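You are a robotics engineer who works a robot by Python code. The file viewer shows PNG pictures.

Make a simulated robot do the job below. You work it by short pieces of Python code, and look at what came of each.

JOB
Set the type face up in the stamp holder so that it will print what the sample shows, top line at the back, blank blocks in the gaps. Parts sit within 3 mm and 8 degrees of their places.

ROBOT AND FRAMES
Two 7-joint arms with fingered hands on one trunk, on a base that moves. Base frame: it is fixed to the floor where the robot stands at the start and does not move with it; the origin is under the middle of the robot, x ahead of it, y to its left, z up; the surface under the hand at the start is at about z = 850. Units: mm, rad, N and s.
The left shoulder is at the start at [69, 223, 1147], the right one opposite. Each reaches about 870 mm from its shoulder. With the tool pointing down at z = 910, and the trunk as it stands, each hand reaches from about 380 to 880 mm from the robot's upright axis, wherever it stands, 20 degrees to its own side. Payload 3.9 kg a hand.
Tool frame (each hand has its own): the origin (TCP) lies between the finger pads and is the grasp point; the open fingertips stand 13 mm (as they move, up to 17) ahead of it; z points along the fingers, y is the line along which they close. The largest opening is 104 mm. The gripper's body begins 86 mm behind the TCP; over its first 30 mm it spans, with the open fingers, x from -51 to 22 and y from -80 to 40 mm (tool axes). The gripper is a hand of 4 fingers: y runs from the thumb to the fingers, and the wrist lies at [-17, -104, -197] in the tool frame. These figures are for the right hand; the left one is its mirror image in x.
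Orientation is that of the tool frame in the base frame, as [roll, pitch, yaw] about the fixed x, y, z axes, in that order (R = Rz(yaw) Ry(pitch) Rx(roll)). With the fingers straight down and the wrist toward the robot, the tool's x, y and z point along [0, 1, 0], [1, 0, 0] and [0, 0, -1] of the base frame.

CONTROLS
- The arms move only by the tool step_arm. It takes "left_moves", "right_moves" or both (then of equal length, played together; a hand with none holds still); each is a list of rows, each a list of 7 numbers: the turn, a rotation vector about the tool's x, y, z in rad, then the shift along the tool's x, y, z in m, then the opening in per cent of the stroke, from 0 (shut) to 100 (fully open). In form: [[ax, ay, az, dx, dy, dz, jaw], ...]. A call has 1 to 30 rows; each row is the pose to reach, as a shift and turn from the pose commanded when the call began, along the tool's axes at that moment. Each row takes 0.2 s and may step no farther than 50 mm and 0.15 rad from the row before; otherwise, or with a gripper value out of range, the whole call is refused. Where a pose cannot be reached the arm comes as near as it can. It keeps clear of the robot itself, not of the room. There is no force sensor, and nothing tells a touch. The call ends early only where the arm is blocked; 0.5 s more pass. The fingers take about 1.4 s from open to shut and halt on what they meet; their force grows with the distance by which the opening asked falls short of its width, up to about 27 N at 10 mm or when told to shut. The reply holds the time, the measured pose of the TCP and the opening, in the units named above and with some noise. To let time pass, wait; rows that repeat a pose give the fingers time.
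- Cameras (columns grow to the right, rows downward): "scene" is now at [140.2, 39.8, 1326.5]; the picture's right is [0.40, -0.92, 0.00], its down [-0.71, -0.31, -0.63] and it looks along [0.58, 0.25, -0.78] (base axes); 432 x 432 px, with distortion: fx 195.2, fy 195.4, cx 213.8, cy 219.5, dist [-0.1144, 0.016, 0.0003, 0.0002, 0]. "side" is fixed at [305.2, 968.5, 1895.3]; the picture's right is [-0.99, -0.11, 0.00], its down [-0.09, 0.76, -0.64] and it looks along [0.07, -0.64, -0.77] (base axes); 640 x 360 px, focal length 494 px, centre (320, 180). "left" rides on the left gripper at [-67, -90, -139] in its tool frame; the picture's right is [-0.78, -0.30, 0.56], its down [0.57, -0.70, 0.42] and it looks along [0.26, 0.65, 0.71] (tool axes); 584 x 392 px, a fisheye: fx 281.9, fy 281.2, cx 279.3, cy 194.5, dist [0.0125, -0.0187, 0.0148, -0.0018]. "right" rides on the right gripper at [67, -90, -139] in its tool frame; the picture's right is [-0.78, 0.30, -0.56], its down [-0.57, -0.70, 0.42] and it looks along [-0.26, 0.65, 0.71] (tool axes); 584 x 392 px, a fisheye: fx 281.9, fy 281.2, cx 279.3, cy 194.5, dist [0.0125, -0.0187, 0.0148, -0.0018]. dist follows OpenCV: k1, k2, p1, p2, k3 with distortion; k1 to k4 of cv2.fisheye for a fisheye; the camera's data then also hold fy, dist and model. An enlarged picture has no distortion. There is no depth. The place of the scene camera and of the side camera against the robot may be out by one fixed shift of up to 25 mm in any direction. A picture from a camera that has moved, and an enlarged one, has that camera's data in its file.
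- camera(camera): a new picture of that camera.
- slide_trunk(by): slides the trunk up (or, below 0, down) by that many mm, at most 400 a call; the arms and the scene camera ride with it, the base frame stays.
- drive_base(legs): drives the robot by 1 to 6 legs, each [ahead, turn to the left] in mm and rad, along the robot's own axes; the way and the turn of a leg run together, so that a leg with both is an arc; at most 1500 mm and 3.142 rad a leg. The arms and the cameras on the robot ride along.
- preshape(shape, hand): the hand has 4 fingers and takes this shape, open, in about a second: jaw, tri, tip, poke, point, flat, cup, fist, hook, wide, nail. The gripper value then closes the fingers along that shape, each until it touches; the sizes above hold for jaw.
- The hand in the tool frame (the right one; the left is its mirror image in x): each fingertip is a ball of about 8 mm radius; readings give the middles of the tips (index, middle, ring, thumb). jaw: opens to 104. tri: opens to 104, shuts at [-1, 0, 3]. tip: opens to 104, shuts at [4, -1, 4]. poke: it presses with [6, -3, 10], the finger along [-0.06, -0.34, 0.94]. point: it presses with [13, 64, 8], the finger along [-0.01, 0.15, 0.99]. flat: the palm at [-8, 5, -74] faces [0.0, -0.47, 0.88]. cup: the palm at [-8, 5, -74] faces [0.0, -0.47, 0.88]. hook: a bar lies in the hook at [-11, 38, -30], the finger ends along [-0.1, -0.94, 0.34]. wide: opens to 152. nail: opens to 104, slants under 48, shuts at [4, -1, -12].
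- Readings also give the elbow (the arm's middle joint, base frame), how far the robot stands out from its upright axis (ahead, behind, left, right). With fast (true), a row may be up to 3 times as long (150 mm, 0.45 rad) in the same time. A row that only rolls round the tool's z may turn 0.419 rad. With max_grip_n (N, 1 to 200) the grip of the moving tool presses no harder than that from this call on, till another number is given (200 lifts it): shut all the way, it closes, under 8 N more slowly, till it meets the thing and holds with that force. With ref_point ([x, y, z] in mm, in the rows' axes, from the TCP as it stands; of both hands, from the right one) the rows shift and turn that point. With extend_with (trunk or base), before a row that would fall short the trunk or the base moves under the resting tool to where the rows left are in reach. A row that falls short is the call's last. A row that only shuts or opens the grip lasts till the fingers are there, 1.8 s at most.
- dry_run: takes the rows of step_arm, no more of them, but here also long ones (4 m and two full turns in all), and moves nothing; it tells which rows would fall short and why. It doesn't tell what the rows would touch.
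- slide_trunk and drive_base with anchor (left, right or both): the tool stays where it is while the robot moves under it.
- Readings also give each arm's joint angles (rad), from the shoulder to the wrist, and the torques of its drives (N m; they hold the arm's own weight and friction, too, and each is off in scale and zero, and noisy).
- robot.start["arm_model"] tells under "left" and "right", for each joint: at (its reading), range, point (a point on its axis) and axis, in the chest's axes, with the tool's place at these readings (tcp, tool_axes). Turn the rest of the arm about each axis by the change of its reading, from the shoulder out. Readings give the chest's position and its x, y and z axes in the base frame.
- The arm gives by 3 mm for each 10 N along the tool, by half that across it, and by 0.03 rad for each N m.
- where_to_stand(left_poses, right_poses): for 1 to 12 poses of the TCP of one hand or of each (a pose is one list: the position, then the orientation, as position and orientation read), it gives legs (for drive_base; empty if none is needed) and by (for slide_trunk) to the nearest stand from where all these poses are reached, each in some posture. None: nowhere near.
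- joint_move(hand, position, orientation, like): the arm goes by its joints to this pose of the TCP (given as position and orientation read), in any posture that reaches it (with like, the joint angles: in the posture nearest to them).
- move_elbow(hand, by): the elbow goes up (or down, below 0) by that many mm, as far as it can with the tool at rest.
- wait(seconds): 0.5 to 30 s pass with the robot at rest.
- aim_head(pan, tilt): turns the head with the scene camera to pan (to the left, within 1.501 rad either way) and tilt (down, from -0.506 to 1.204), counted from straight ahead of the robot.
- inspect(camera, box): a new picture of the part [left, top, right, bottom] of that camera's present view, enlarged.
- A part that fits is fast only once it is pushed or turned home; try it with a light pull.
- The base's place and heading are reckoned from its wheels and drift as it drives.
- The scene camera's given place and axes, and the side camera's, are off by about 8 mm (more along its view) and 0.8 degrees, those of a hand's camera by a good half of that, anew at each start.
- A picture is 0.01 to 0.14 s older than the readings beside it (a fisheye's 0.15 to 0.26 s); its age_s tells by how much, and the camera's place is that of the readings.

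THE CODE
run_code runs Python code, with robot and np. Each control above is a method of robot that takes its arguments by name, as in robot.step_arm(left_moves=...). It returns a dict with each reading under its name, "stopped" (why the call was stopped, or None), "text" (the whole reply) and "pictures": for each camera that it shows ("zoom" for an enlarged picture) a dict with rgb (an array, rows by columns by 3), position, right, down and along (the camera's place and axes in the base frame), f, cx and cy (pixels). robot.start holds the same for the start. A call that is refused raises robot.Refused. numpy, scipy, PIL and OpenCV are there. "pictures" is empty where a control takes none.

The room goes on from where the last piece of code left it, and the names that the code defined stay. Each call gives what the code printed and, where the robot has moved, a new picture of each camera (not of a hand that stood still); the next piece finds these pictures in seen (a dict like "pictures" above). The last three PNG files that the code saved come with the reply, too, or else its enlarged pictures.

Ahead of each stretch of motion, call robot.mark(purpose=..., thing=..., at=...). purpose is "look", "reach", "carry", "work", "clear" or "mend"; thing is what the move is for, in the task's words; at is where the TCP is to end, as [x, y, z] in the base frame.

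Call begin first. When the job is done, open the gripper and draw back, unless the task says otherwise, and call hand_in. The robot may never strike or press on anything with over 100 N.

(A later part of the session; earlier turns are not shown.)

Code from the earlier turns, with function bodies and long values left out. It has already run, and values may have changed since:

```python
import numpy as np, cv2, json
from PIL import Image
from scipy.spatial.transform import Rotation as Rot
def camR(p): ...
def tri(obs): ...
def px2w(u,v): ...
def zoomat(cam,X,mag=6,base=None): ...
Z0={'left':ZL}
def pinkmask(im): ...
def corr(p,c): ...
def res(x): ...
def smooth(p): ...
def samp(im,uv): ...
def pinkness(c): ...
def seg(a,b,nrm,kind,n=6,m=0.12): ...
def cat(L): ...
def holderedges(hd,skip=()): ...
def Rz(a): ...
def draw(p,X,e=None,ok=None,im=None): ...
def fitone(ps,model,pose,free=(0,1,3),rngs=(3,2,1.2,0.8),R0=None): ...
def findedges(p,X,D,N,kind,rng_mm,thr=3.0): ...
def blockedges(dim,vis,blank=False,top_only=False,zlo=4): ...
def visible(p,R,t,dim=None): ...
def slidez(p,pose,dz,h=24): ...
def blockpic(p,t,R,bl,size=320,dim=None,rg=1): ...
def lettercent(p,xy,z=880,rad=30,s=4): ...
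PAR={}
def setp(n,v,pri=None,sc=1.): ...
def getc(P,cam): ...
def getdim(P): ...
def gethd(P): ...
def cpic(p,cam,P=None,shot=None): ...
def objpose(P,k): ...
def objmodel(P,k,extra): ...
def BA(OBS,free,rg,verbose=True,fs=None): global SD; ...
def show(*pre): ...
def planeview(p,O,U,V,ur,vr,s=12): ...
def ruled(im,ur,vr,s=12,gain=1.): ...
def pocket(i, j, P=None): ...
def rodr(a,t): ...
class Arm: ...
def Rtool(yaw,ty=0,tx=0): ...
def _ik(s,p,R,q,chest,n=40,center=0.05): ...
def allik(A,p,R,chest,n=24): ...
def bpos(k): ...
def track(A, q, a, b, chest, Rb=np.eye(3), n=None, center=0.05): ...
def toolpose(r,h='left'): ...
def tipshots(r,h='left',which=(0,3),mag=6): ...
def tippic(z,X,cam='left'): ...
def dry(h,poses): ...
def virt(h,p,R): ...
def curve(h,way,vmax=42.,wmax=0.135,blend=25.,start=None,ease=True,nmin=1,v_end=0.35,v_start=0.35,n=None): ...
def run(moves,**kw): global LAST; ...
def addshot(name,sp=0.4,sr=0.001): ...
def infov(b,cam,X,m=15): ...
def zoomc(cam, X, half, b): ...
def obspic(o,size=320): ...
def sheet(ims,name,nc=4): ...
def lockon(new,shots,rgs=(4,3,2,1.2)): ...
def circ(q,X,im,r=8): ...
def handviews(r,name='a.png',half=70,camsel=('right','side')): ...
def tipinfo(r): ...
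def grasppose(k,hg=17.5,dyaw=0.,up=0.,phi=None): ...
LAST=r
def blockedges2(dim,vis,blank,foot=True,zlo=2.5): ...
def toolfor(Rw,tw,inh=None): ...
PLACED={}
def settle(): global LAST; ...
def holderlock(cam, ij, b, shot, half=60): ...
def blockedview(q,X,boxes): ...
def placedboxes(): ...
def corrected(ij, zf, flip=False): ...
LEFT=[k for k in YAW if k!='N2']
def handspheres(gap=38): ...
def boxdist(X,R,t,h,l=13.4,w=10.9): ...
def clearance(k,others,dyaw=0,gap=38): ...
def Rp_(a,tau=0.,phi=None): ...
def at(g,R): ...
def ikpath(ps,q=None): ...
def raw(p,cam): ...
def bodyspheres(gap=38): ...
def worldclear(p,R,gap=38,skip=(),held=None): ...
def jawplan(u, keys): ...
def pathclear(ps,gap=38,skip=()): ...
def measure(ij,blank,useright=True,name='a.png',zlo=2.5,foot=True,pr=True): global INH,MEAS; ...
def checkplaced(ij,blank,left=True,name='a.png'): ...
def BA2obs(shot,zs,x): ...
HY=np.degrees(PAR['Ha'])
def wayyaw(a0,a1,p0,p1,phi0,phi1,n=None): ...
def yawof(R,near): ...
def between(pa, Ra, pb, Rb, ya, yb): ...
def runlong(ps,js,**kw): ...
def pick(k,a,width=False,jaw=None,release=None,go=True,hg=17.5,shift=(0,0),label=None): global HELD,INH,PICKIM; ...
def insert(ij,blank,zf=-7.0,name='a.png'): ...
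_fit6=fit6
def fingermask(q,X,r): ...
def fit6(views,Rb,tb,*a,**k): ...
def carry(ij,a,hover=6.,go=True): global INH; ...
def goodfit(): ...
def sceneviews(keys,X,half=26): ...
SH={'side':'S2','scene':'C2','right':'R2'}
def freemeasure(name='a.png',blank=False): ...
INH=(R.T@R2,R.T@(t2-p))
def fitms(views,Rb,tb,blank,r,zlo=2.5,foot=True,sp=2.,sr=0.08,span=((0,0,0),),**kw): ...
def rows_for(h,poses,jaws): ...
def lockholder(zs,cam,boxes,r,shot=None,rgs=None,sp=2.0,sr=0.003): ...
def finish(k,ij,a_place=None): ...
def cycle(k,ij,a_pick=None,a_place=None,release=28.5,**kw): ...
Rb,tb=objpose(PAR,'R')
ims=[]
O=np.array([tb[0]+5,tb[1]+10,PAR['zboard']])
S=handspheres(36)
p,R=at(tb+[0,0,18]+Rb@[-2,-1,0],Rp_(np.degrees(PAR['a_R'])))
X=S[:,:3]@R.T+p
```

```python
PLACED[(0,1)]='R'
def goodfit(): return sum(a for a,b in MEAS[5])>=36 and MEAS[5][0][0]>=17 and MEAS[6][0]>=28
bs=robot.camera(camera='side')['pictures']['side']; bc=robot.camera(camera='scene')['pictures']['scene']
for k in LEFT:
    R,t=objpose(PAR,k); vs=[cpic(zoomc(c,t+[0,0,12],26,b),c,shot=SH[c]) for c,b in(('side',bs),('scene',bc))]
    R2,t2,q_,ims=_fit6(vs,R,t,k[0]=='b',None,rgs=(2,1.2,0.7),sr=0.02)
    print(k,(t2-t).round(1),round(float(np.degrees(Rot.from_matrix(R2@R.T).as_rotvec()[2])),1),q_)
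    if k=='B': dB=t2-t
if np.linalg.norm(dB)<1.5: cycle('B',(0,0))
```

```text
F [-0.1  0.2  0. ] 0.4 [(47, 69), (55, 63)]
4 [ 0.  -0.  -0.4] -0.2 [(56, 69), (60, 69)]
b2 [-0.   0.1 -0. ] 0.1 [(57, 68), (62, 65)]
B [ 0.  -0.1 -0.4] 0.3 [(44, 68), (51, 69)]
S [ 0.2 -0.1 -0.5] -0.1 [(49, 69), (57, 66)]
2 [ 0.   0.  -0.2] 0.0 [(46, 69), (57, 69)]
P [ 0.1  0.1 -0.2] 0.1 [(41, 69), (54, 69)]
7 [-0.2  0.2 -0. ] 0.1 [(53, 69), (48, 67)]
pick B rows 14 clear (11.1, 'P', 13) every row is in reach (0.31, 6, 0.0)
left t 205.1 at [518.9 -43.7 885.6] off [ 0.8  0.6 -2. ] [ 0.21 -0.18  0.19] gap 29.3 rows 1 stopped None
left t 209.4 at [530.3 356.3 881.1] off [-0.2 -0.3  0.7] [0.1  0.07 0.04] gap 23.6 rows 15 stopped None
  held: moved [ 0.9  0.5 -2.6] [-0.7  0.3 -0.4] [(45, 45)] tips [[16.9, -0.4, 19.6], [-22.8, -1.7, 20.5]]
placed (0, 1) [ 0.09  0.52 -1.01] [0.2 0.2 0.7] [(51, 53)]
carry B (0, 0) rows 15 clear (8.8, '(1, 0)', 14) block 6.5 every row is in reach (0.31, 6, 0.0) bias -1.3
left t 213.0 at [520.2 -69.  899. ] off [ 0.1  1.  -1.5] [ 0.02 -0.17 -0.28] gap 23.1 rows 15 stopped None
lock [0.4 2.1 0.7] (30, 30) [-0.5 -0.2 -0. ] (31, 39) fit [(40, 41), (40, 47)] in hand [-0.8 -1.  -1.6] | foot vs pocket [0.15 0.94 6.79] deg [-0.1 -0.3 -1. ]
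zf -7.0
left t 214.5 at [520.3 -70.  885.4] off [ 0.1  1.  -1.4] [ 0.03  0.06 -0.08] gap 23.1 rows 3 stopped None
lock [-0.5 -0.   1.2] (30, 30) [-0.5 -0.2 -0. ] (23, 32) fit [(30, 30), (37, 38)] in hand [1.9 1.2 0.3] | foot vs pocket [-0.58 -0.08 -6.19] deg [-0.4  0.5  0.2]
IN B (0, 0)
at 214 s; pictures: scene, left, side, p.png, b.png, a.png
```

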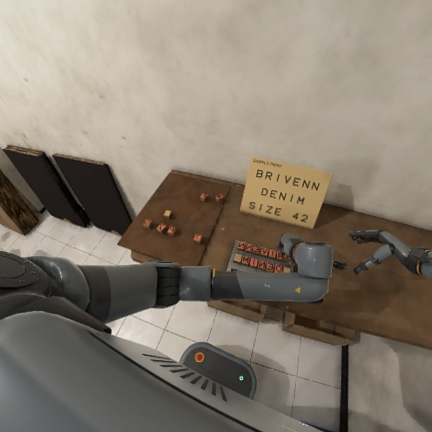

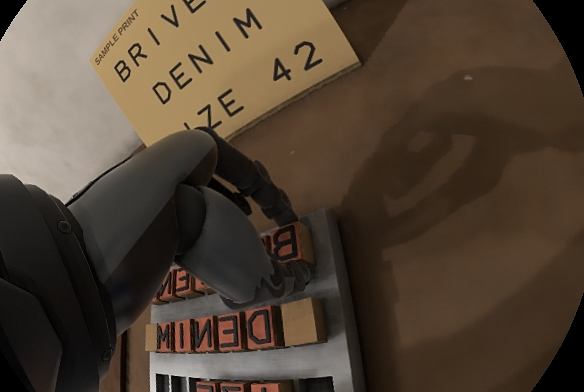

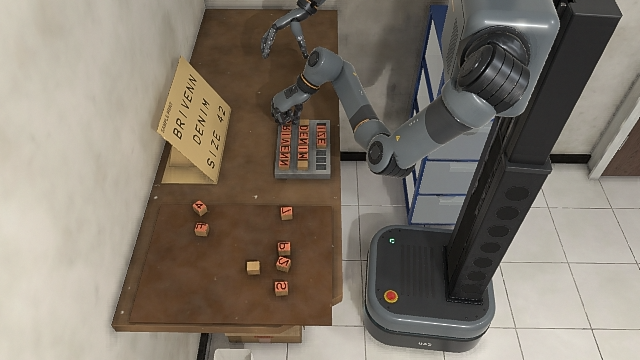

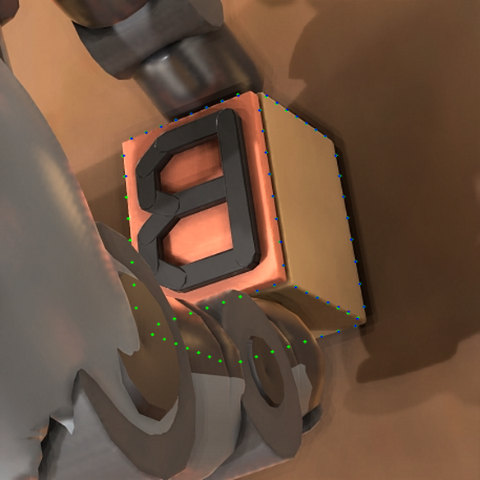

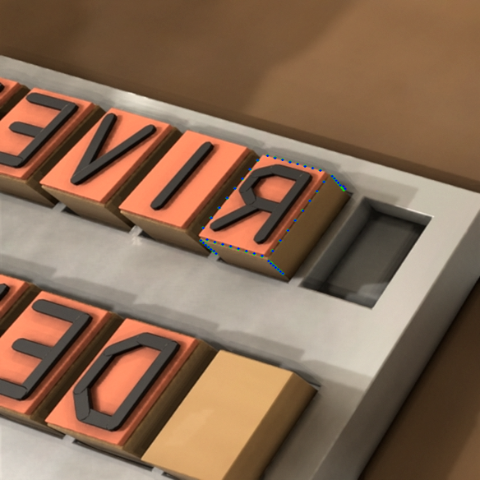

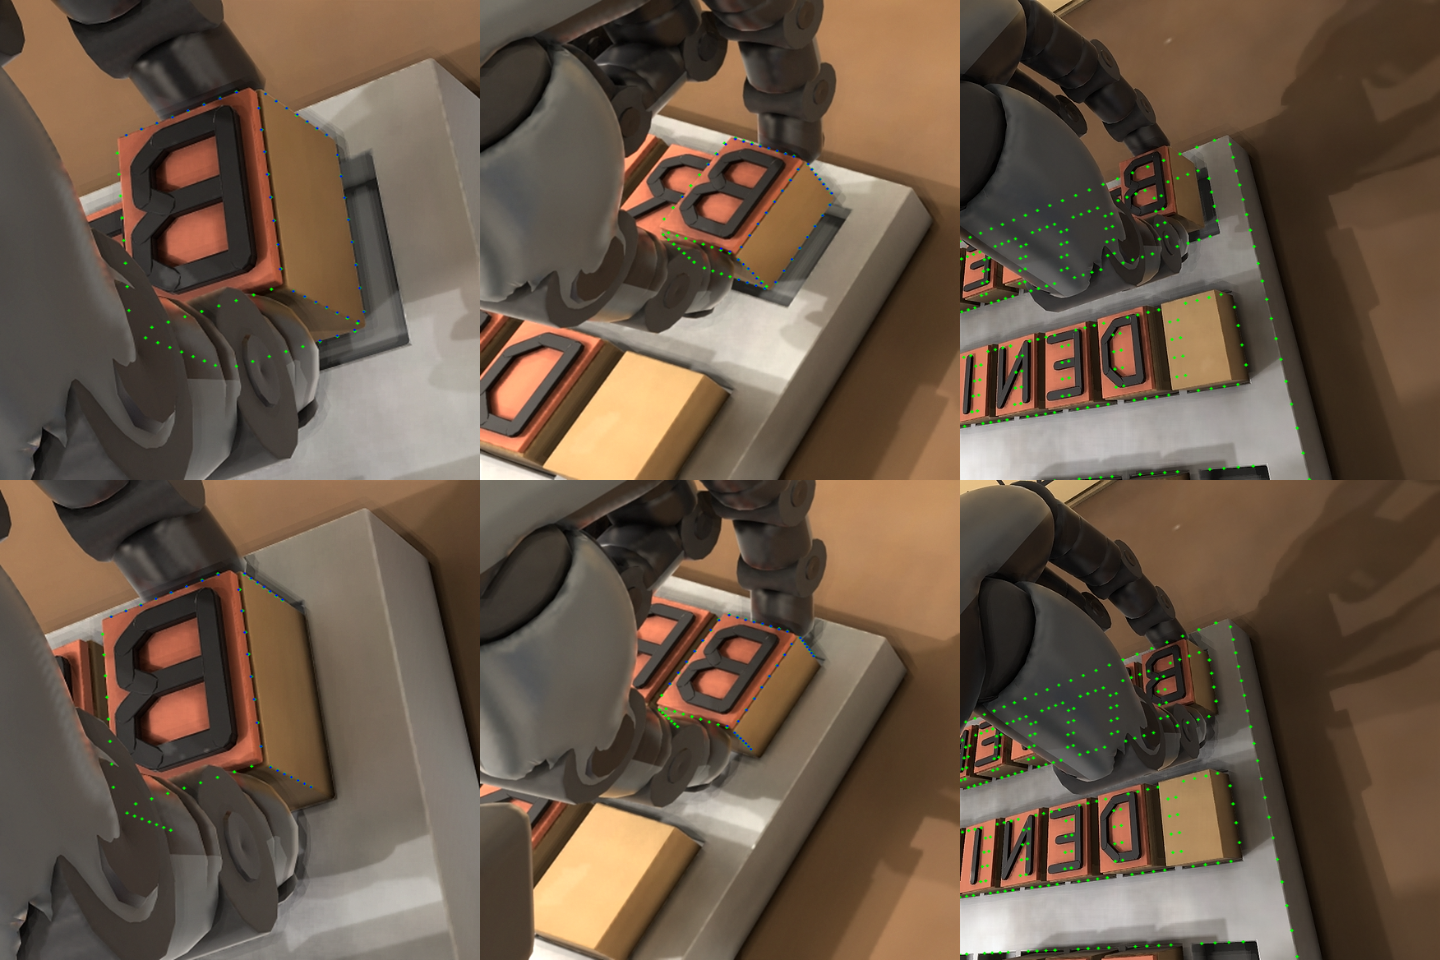

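```python
def finish(k,ij,a_place=None):
    blank=k[0]=='b'
    m=carry(ij,HY if a_place is None else a_place,hover=6.5)
    if m is None: return False
    d,a=m; h=MEAS[7]
    if LAST['left_finger_gap']<12 or not goodfit() or MEAS[5][1][0]<22 or np.abs(a).max()>6 or np.hypot(d[0],d[1])>5.5 or d[2]<2.5: print('LOOK FIRST'); return False
    zf=-float(np.clip(INH[1][2]-14.5,5.,6.2)); print('zf',zf)
    d,a=insert(ij,blank,zf=zf,name=None)
    Image.fromarray(np.vstack([h,MEAS[7]])).save('a.png')
    if goodfit() and d[2]<-2.8 and np.abs(a).max()<4 and np.abs(d[:2]).max()<1.6:
        PLACED[ij]=k; print('IN',k,ij); return True
    print('NOT SURE IN'); return False
cycle('S',(2,0))
```

```text
pick S rows 17 clear (16.2, 'table', 16) every row is in reach (0.3, 6, 0.0)
left t 215.8 at [520.3 -70.  885.7] off [ 0.1  1.  -1.1] [ 0.03  0.06 -0.08] gap 31.4 rows 1 stopped None
left t 221.0 at [452.5 453.2 878.3] off [ 0.2  0.1 -2.1] [-0.14  0.16 -0.09] gap 24.9 rows 18 stopped None
  held: moved [ 3.4  0.6 -1.4] [-0.9  0.2 -1.1] [(45, 45)] tips [[16.8, -0.4, 16.0], [-22.8, -0.1, 17.7]]
placed (0, 0) [ 0.04  0.77 -1.38] [0.2 0.6 0.9] [(51, 53)]
carry S (2, 0) rows 17 clear (9.6, '(1, 0)', 16) block 6.5 every row is in reach (0.21, 6, 0.0) bias -1.3
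left t 224.9 at [420.6 -80.4 897.7] off [ 0.9  0.2 -0.9] [ 0.11  0.06 -0.04] gap 25.5 rows 17 stopped None
lock [-0.1  1.3  1.2] (34, 35) [-0.4 -0.1 -0. ] (32, 35) fit [(38, 41), (42, 48)] in hand [0.2 0.  1.6] | foot vs pocket [1.14 0.47 5.13] deg [ 0.3 -1.  -0.3]
zf -6.2
left t 226.7 at [419.6 -80.6 887.5] off [0.6 0.4 0.2] [ 0.06 -0.04  0.24] gap 25.5 rows 4 stopped None
lock [-0.5  1.2 -0.7] (30, 32) [-0.5 -0.2 -0.1] (30, 35) fit [(24, 30), (41, 48)] in hand [ 0.6  0.8 -1.4] | foot vs pocket [-0.32  0.81 -5.59] deg [ 0.5 -0.1 -0.1]
IN S (2, 0)
at 227 s; pictures: scene, left, side, p.png, b.png, a.png
```

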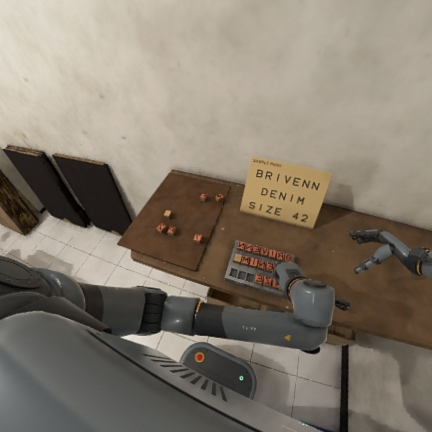

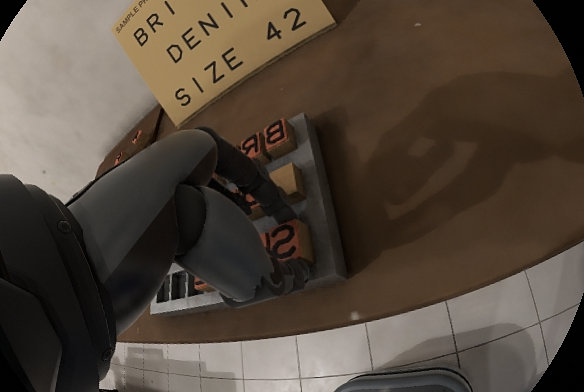

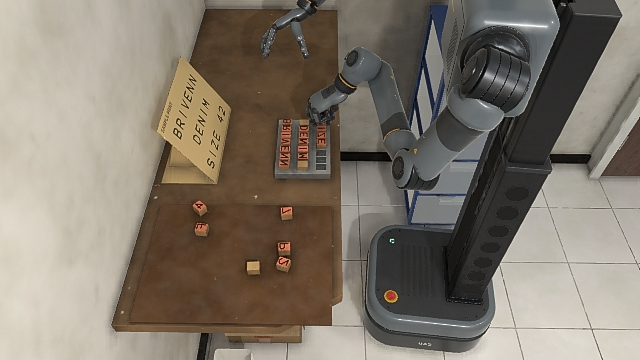

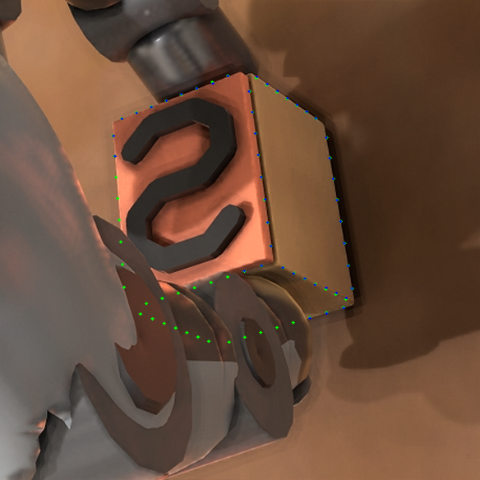

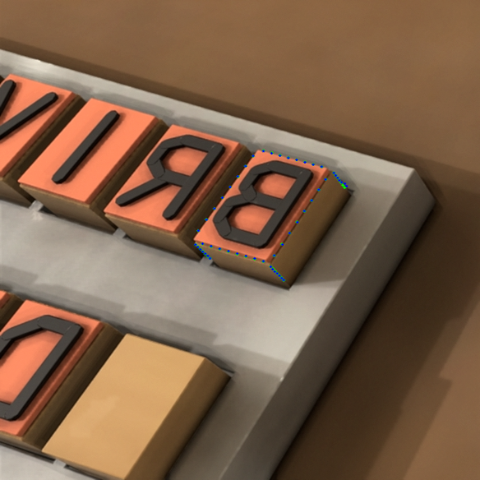

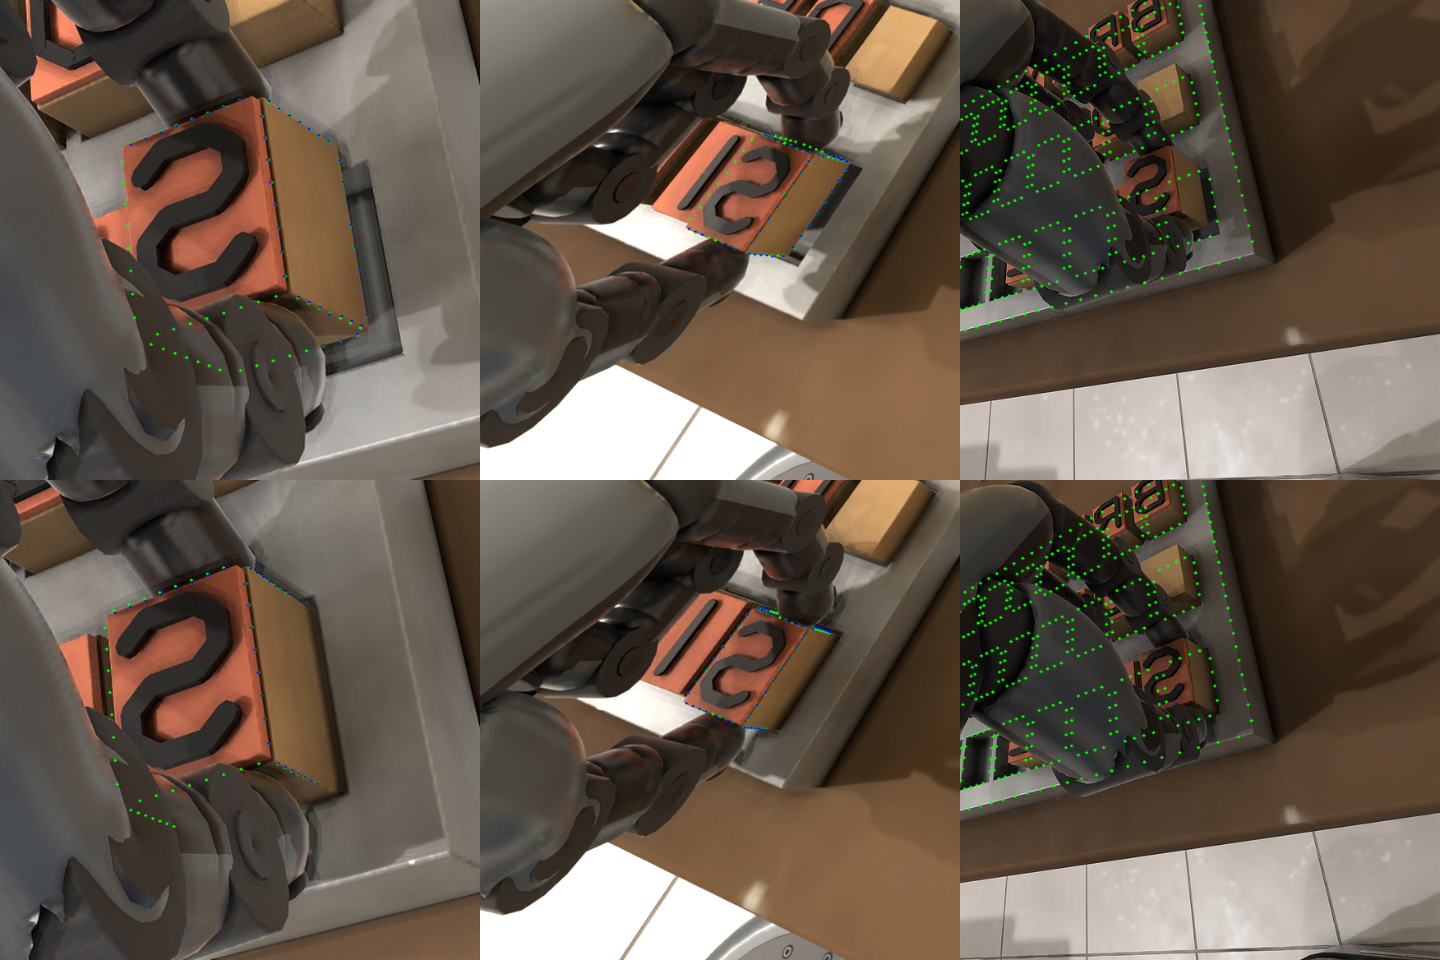

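```python
cycle('b2',(2,4))
```

```text
pick b2 rows 17 clear (10.1, '2', 16) every row is in reach (0.18, 6, 0.0)
left t 227.4 at [419.7 -80.6 887.4] off [0.7 0.4 0.1] [ 0.06 -0.04  0.24] gap 27.0 rows 1 stopped None
left t 232.8 at [524.5 408.4 879.9] off [-0.6  0.2 -0.5] [0.43 0.02 0.14] gap 25.3 rows 18 stopped None
  held: moved [0.1 0.4 0.5] [-0.5  1.5 -1.8] [(44, 44)] tips [[17.7, 2.0, 16.2], [-20.4, -0.0, 17.0]]
placed (2, 0) [-0.32 -1.37  1.93] [0.2 0.2 0.2] [(44, 53)]
carry b2 (2, 4) rows 14 clear (8.9, '(1, 4)', 13) block 6.5 every row is in reach (0.28, 6, 0.0) bias 1.3
left t 236.1 at [409.7  30.2 897.3] off [ 0.9  0.6 -1.1] [-0.04  0.25 -0.01] gap 25.2 rows 14 stopped None
lock [-0.7 -0.3 -0.1] (14, 15) [-0.8 -0.2  0.2] (52, 58) fit [(40, 42), (20, 43)] in hand [-0.7  0.  -1. ] | foot vs pocket [0.69 0.9  6.61] deg [-0.4 -0.3  1.7]
LOOK FIRST
at 237 s; pictures: scene, left, side, p.png, b.png, a.png
```

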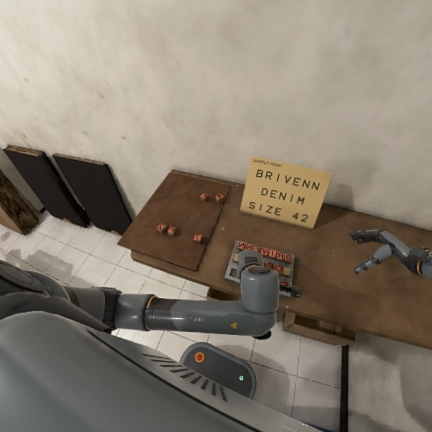

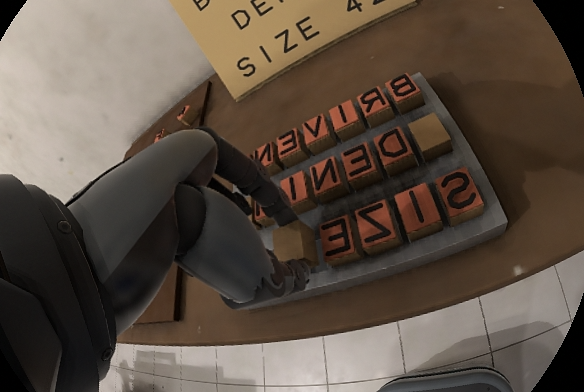

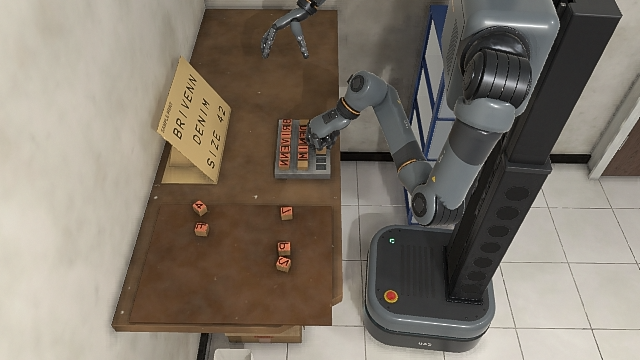

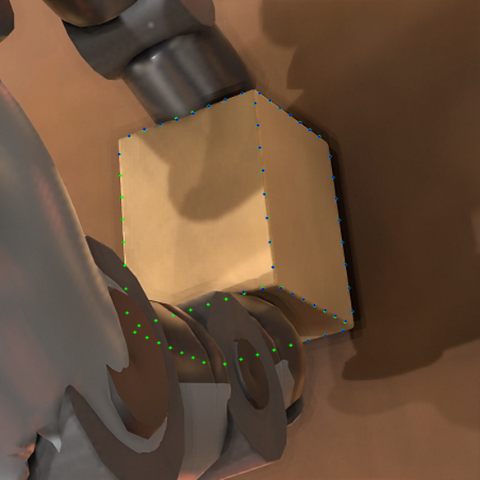

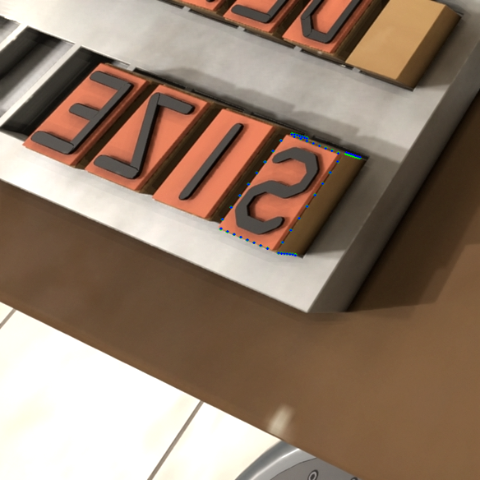

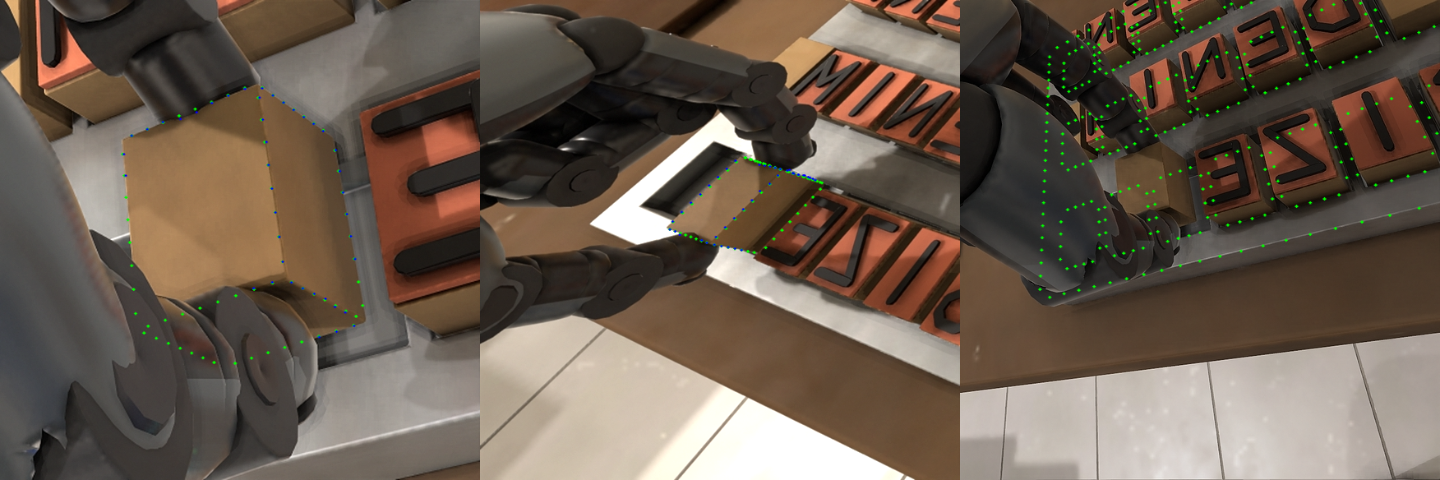

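```python
def blockedview(q,X,boxes):
    ok=np.ones(len(X),bool)
    for R,t,h in boxes:
        o=(q['position']-t)@R; d=(X-q['position'])@R; lo=np.array([-14.0,-11.5,0.5]); hi=np.array([14.0,11.5,h-0.5])
        with np.errstate(all='ignore'):
            a=(lo-o)/d; b=(hi-o)/d
        t0=np.minimum(a,b).max(1); t1=np.maximum(a,b).min(1); ok&=~((t0<t1)&(t0<1.0))
    return ok
def placedboxes():
    RH,tH=objpose(PAR,'H'); return [(RH,pocket(*ij)-[0,0,9],26 if k[0]!='b' else 23) for ij,k in PLACED.items()]
def measure(ij,blank,useright=True,name='a.png',zlo=2.5,foot=True,pr=True):
    global INH,MEAS
    r=LAST; p,R=toolpose(r); Rb,tb=R@INH[0],p+R@INH[1]; RH,tH=objpose(PAR,'H')
    bl=robot.camera(camera='left')['pictures']['left']
    zb=zoomc('left',tb+Rb@[0,0,12],28,bl); zh=zoomc('left',pocket(*ij),60,bl)
    zs=[zh]+[zoomc('left',X,55,bl) for X in(pocket(2,0)+[-10,-10,0],pocket(0,0)+[10,-10,0],pocket(0,4)+[15,0,0]) if infov(bl,'left',X,25)]
    boxes=placedboxes()+[(Rb,tb,26 if not blank else 23)]
    x,qh=lockholder(zs,'left',boxes,r)
    views=[corr(cpic(zb,'left'),x)]
    q0=cpic(zb,'left'); q1=views[0]; Rc=camR(q1).T@camR(q0); Rb,tb0=Rc@Rb,tb; tb=q1['position']+Rc@(tb-q0['position'])
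    br=robot.camera(camera='right')['pictures']['right']; zr=zoomc('right',tb+Rb@[0,0,10],36,br)
    xr,qr=lockholder([zoomc('right',X,65,br) for X in(pocket(*ij),pocket(2,0),pocket(0,0))],'right',boxes,r,'R2',(1.5,0.8,0.6),0.7,0.001)
    views.append(corr(cpic(zr,'right',shot='R2'),xr))
    R2,t2,q_,ims=fit6(views,Rb,tb,blank,r,zlo=zlo,foot=foot)
    d=(t2-pocket(*ij))@RH; Rrel=RH.T@R2
    if Rrel[0,0]<0: Rrel=Rrel@Rz(np.pi)
    a=np.degrees(Rot.from_matrix(Rrel).as_rotvec())
    if pr: print('lock',(tb-tb0).round(1),qh,xr[:3].round(1),qr,'fit',q_,'in hand',((t2-tb)@R).round(1),'| foot vs pocket',d.round(2),'deg',a.round(1))
    im=draw(corr(cpic(zh,'left'),x),holderedges(gethd(PAR))[0]@RH.T+tH); ims.append(cv2.resize(im,(480,480)))
    if name: Image.fromarray(np.hstack(ims)).save(name)
    t2c=q0['position']+Rc.T@(t2-q1['position'])
    INH=(R.T@Rc.T@R2,R.T@(t2c-p)); MEAS=(R2,t2,zh,zb,x,q_,qh,np.hstack(ims))
    return d,a
d,a=measure((2,4),True)
```

```text
lock [-0.6  0.5 -0.5] (149, 172) [-0.6 -0.9 -0.4] (188, 313) fit [(42, 44), (26, 46)] in hand [-0.2 -0.1 -0.2] | foot vs pocket [0.73 1.54 6.42] deg [-0.6 -0.5  1.7]
at 237 s; pictures: a.png
```

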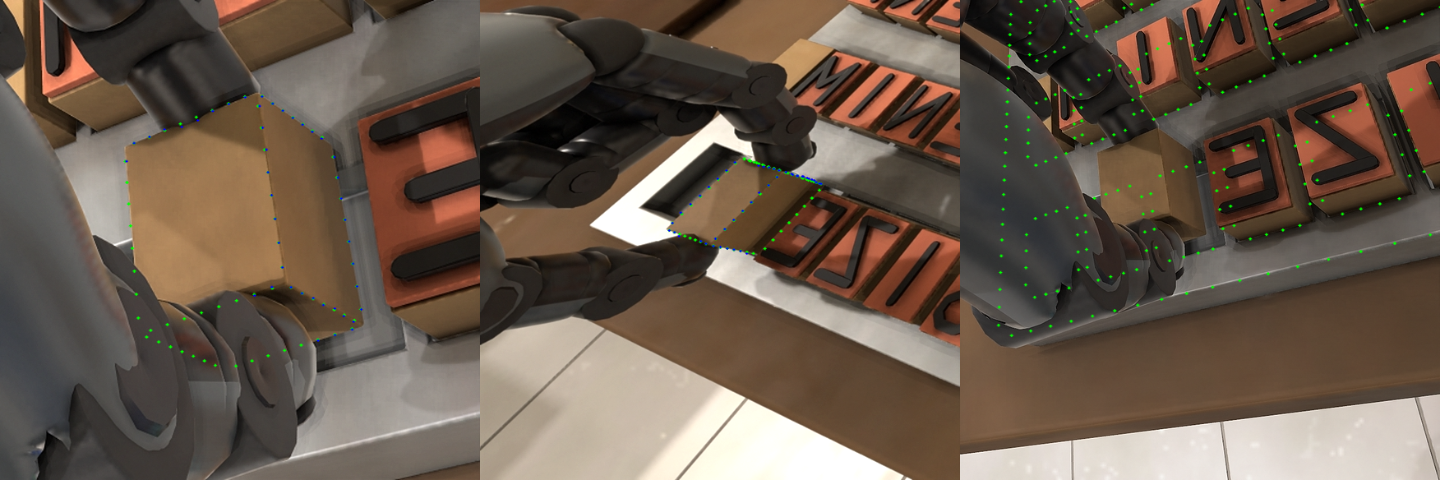

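```python
d,a=insert((2,4),True,zf=-6.0)
```

```text
left t 237.7 at [410.5  27.5 884.2] off [ 1.9 -0.4 -1.8] [-0.09 -0.2   0.17] gap 25.2 rows 4 stopped None
lock [-0.6  0.8  1. ] (138, 157) [-0.5 -0.7 -0.4] (190, 310) fit [(25, 29), (26, 35)] in hand [ 1.  -0.1 -0.6] | foot vs pocket [ 0.46  0.1  -4.91] deg [ 0.7 -0.2  0. ]
at 238 s; pictures: scene, left, side, a.png
```

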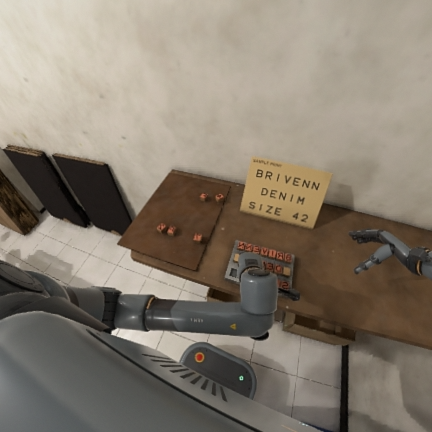

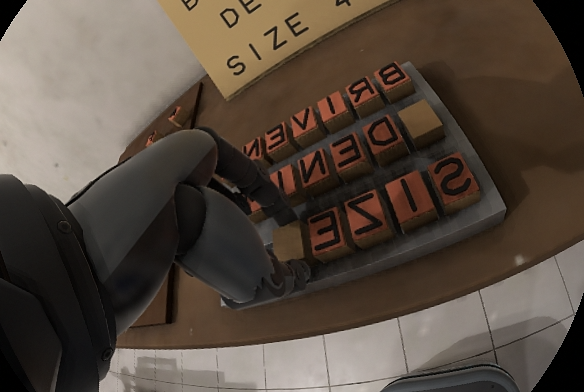

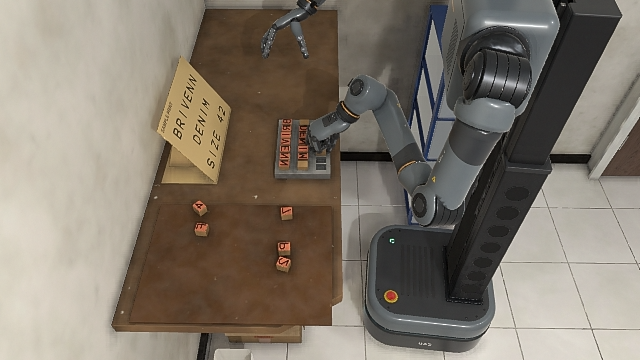

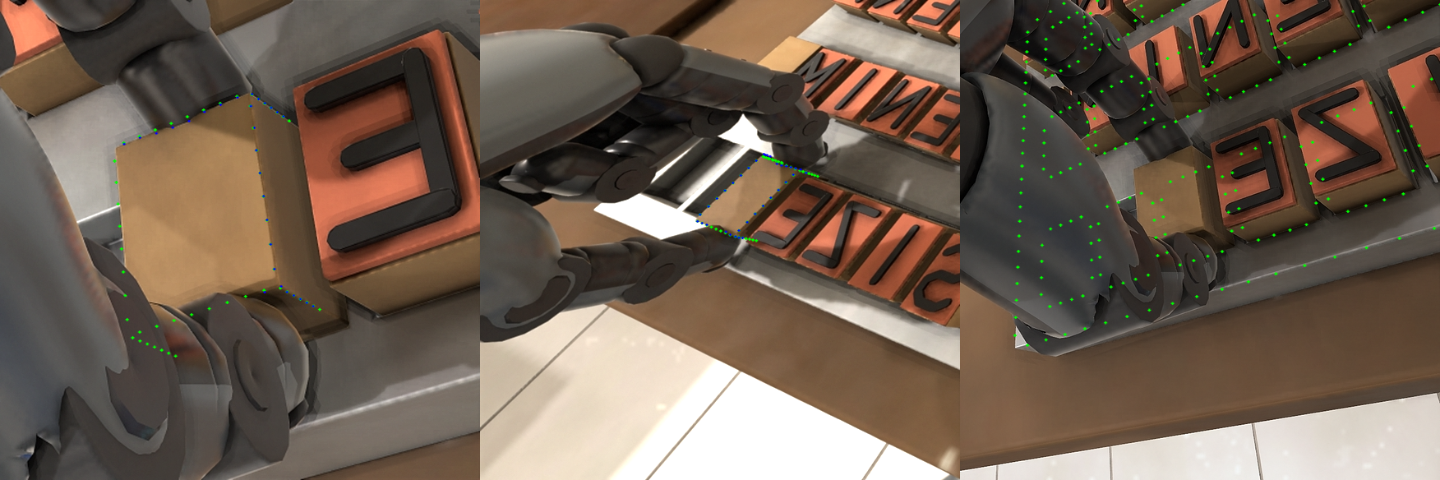

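```python
PLACED[(2,4)]='b2'
cycle('4',(2,5))
```

```text
pick 4 rows 14 clear (16.2, 'table', 13) every row is in reach (0.27, 6, 0.0)
left t 238.5 at [410.5  27.5 884.4] off [ 1.9 -0.4 -1.6] [-0.09 -0.2   0.17] gap 28.2 rows 1 stopped None
left t 243.2 at [696.5 256.6 880.6] off [0.4 2.  0.2] [0.04 0.08 0.02] gap 21.5 rows 15 stopped None
  held: moved [ 0.4  1.8 -0.6] [-0.2  0.6 -2.3] [(44, 46)] tips [[15.7, 1.4, 17.3], [-22.7, -1.4, 17.8]]
placed (2, 4) [1.71 0.64 0.27] [ 0.1 -0.1  1.8] [(31, 40)]
carry 4 (2, 5) rows 13 clear (9.1, '(1, 5)', 12) block 6.5 every row is in reach (0.26, 6, 0.0) bias 1.3
left t 246.3 at [404.6  56.6 897.4] off [-1.3 -0.1 -1.8] [ 0.12 -0.15  0.1 ] gap 21.4 rows 13 stopped None
lock [-1.1 -0.  -0. ] (152, 169) [ 0.2 -0.8 -0.4] (168, 268) fit [(32, 43), (28, 46)] in hand [-1.1  0.2 -0.6] | foot vs pocket [-1.72  0.83  5.42] deg [-0.1 -0.5  1.3]
zf -5.940900211209296
left t 248.0 at [407.2  55.9 886.2] off [-0.8 -0.2 -1.7] [-0.06 -0.02  0.1 ] gap 21.4 rows 4 stopped None
lock [-0.6  0.3  0.3] (164, 231) [-0.2 -0.8 -0.6] (169, 269) fit [(26, 29), (29, 35)] in hand [ 0.  -0.6  0.2] | foot vs pocket [ 0.2  -0.35 -5.81] deg [-0.3  1.1 -0. ]
IN 4 (2, 5)
at 248 s; pictures: scene, left, side, p.png, b.png, a.png
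```

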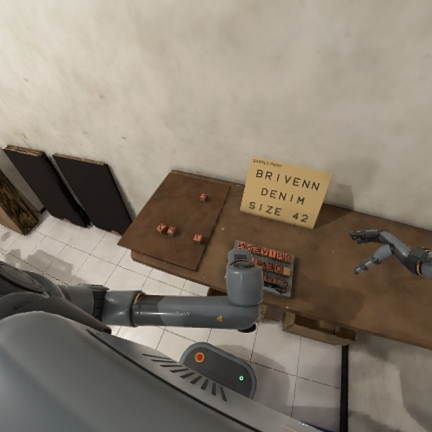

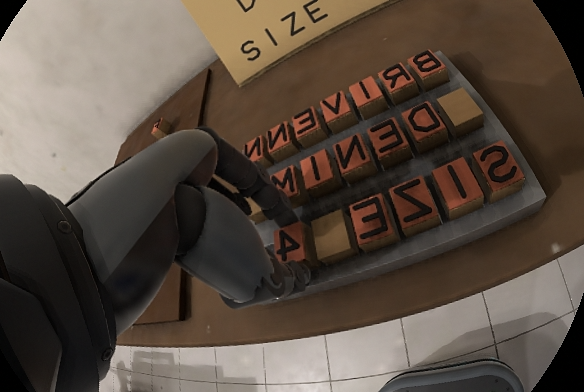

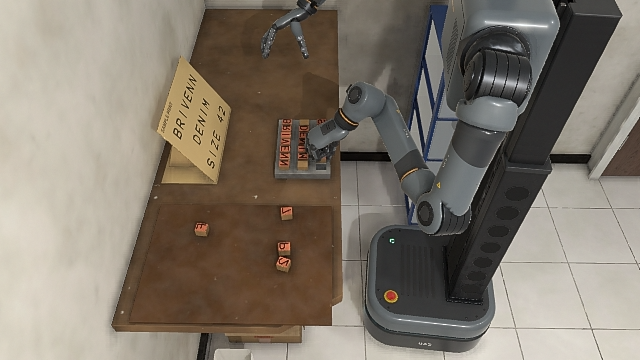

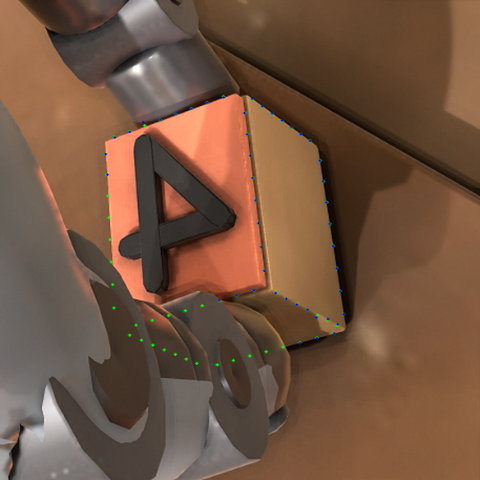

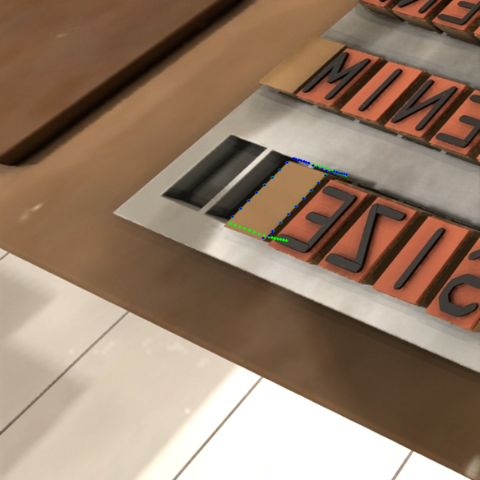

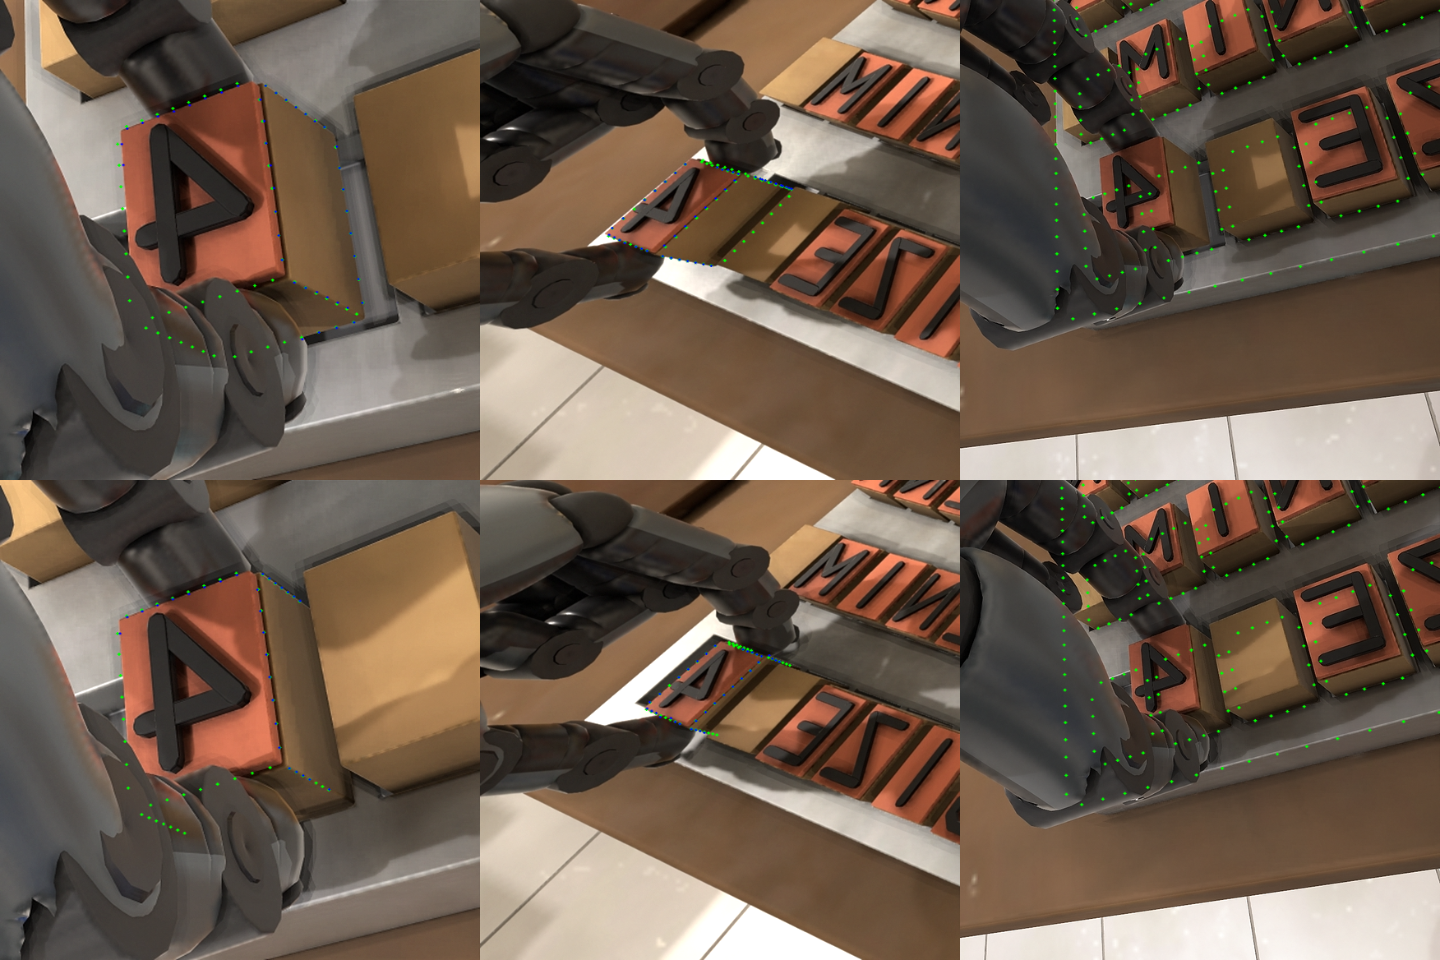

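```python
cycle('2',(2,6))
```

```text
pick 2 rows 13 clear (16.2, 'table', 12) every row is in reach (0.21, 4, 0.0)
left t 249.3 at [407.3  55.9 886.4] off [-0.7 -0.2 -1.5] [-0.06 -0.02  0.1 ] gap 29.8 rows 1 stopped None
left t 253.4 at [459.9 392.6 879.3] off [ 0.8  1.1 -1.1] [ 0.06 -0.2   0.18] gap 23.6 rows 14 stopped None
  held: moved [ 1.3  1.2 -1.7] [-0.7  0.  -0.7] [(44, 44)] tips [[17.2, 0.2, 17.0], [-21.5, -1.6, 18.0]]
placed (2, 5) [ 1.34 -1.22  1.34] [-0.3 -1.3 -0.6] [(35, 44)]
carry 2 (2, 6) rows 12 clear (8.6, '(1, 6)', 11) block 6.5 every row is in reach (0.18, 4, 0.0) bias 1.3
left t 256.3 at [404.9  84.1 898.2] off [ 1.2  0.7 -1. ] [-0.06 -0.01 -0.11] gap 23.3 rows 12 stopped None
lock [ 0.4  0.1 -0.3] (219, 283) [-0.  -0.9 -0.6] (160, 264) fit [(34, 41), (32, 43)] in hand [-0.5 -1.5 -1.4] | foot vs pocket [0.61 1.35 6.84] deg [ 0.1 -0.  -0.7]
zf -5.108131197827227
left t 257.8 at [403.9  82.8 885. ] off [ 0.7  0.8 -2.3] [-0.01  0.03 -0.03] gap 23.0 rows 4 stopped None
lock [ 0.2 -0.1 -1. ] (201, 264) [-0.  -0.8 -0.5] (156, 262) fit [(20, 28), (31, 35)] in hand [-0.1  0.4 -3.7] | foot vs pocket [-0.6  -0.41 -3.67] deg [-0.3  0.6  0.1]
IN 2 (2, 6)
at 258 s; pictures: scene, left, side, p.png, b.png, a.png
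```

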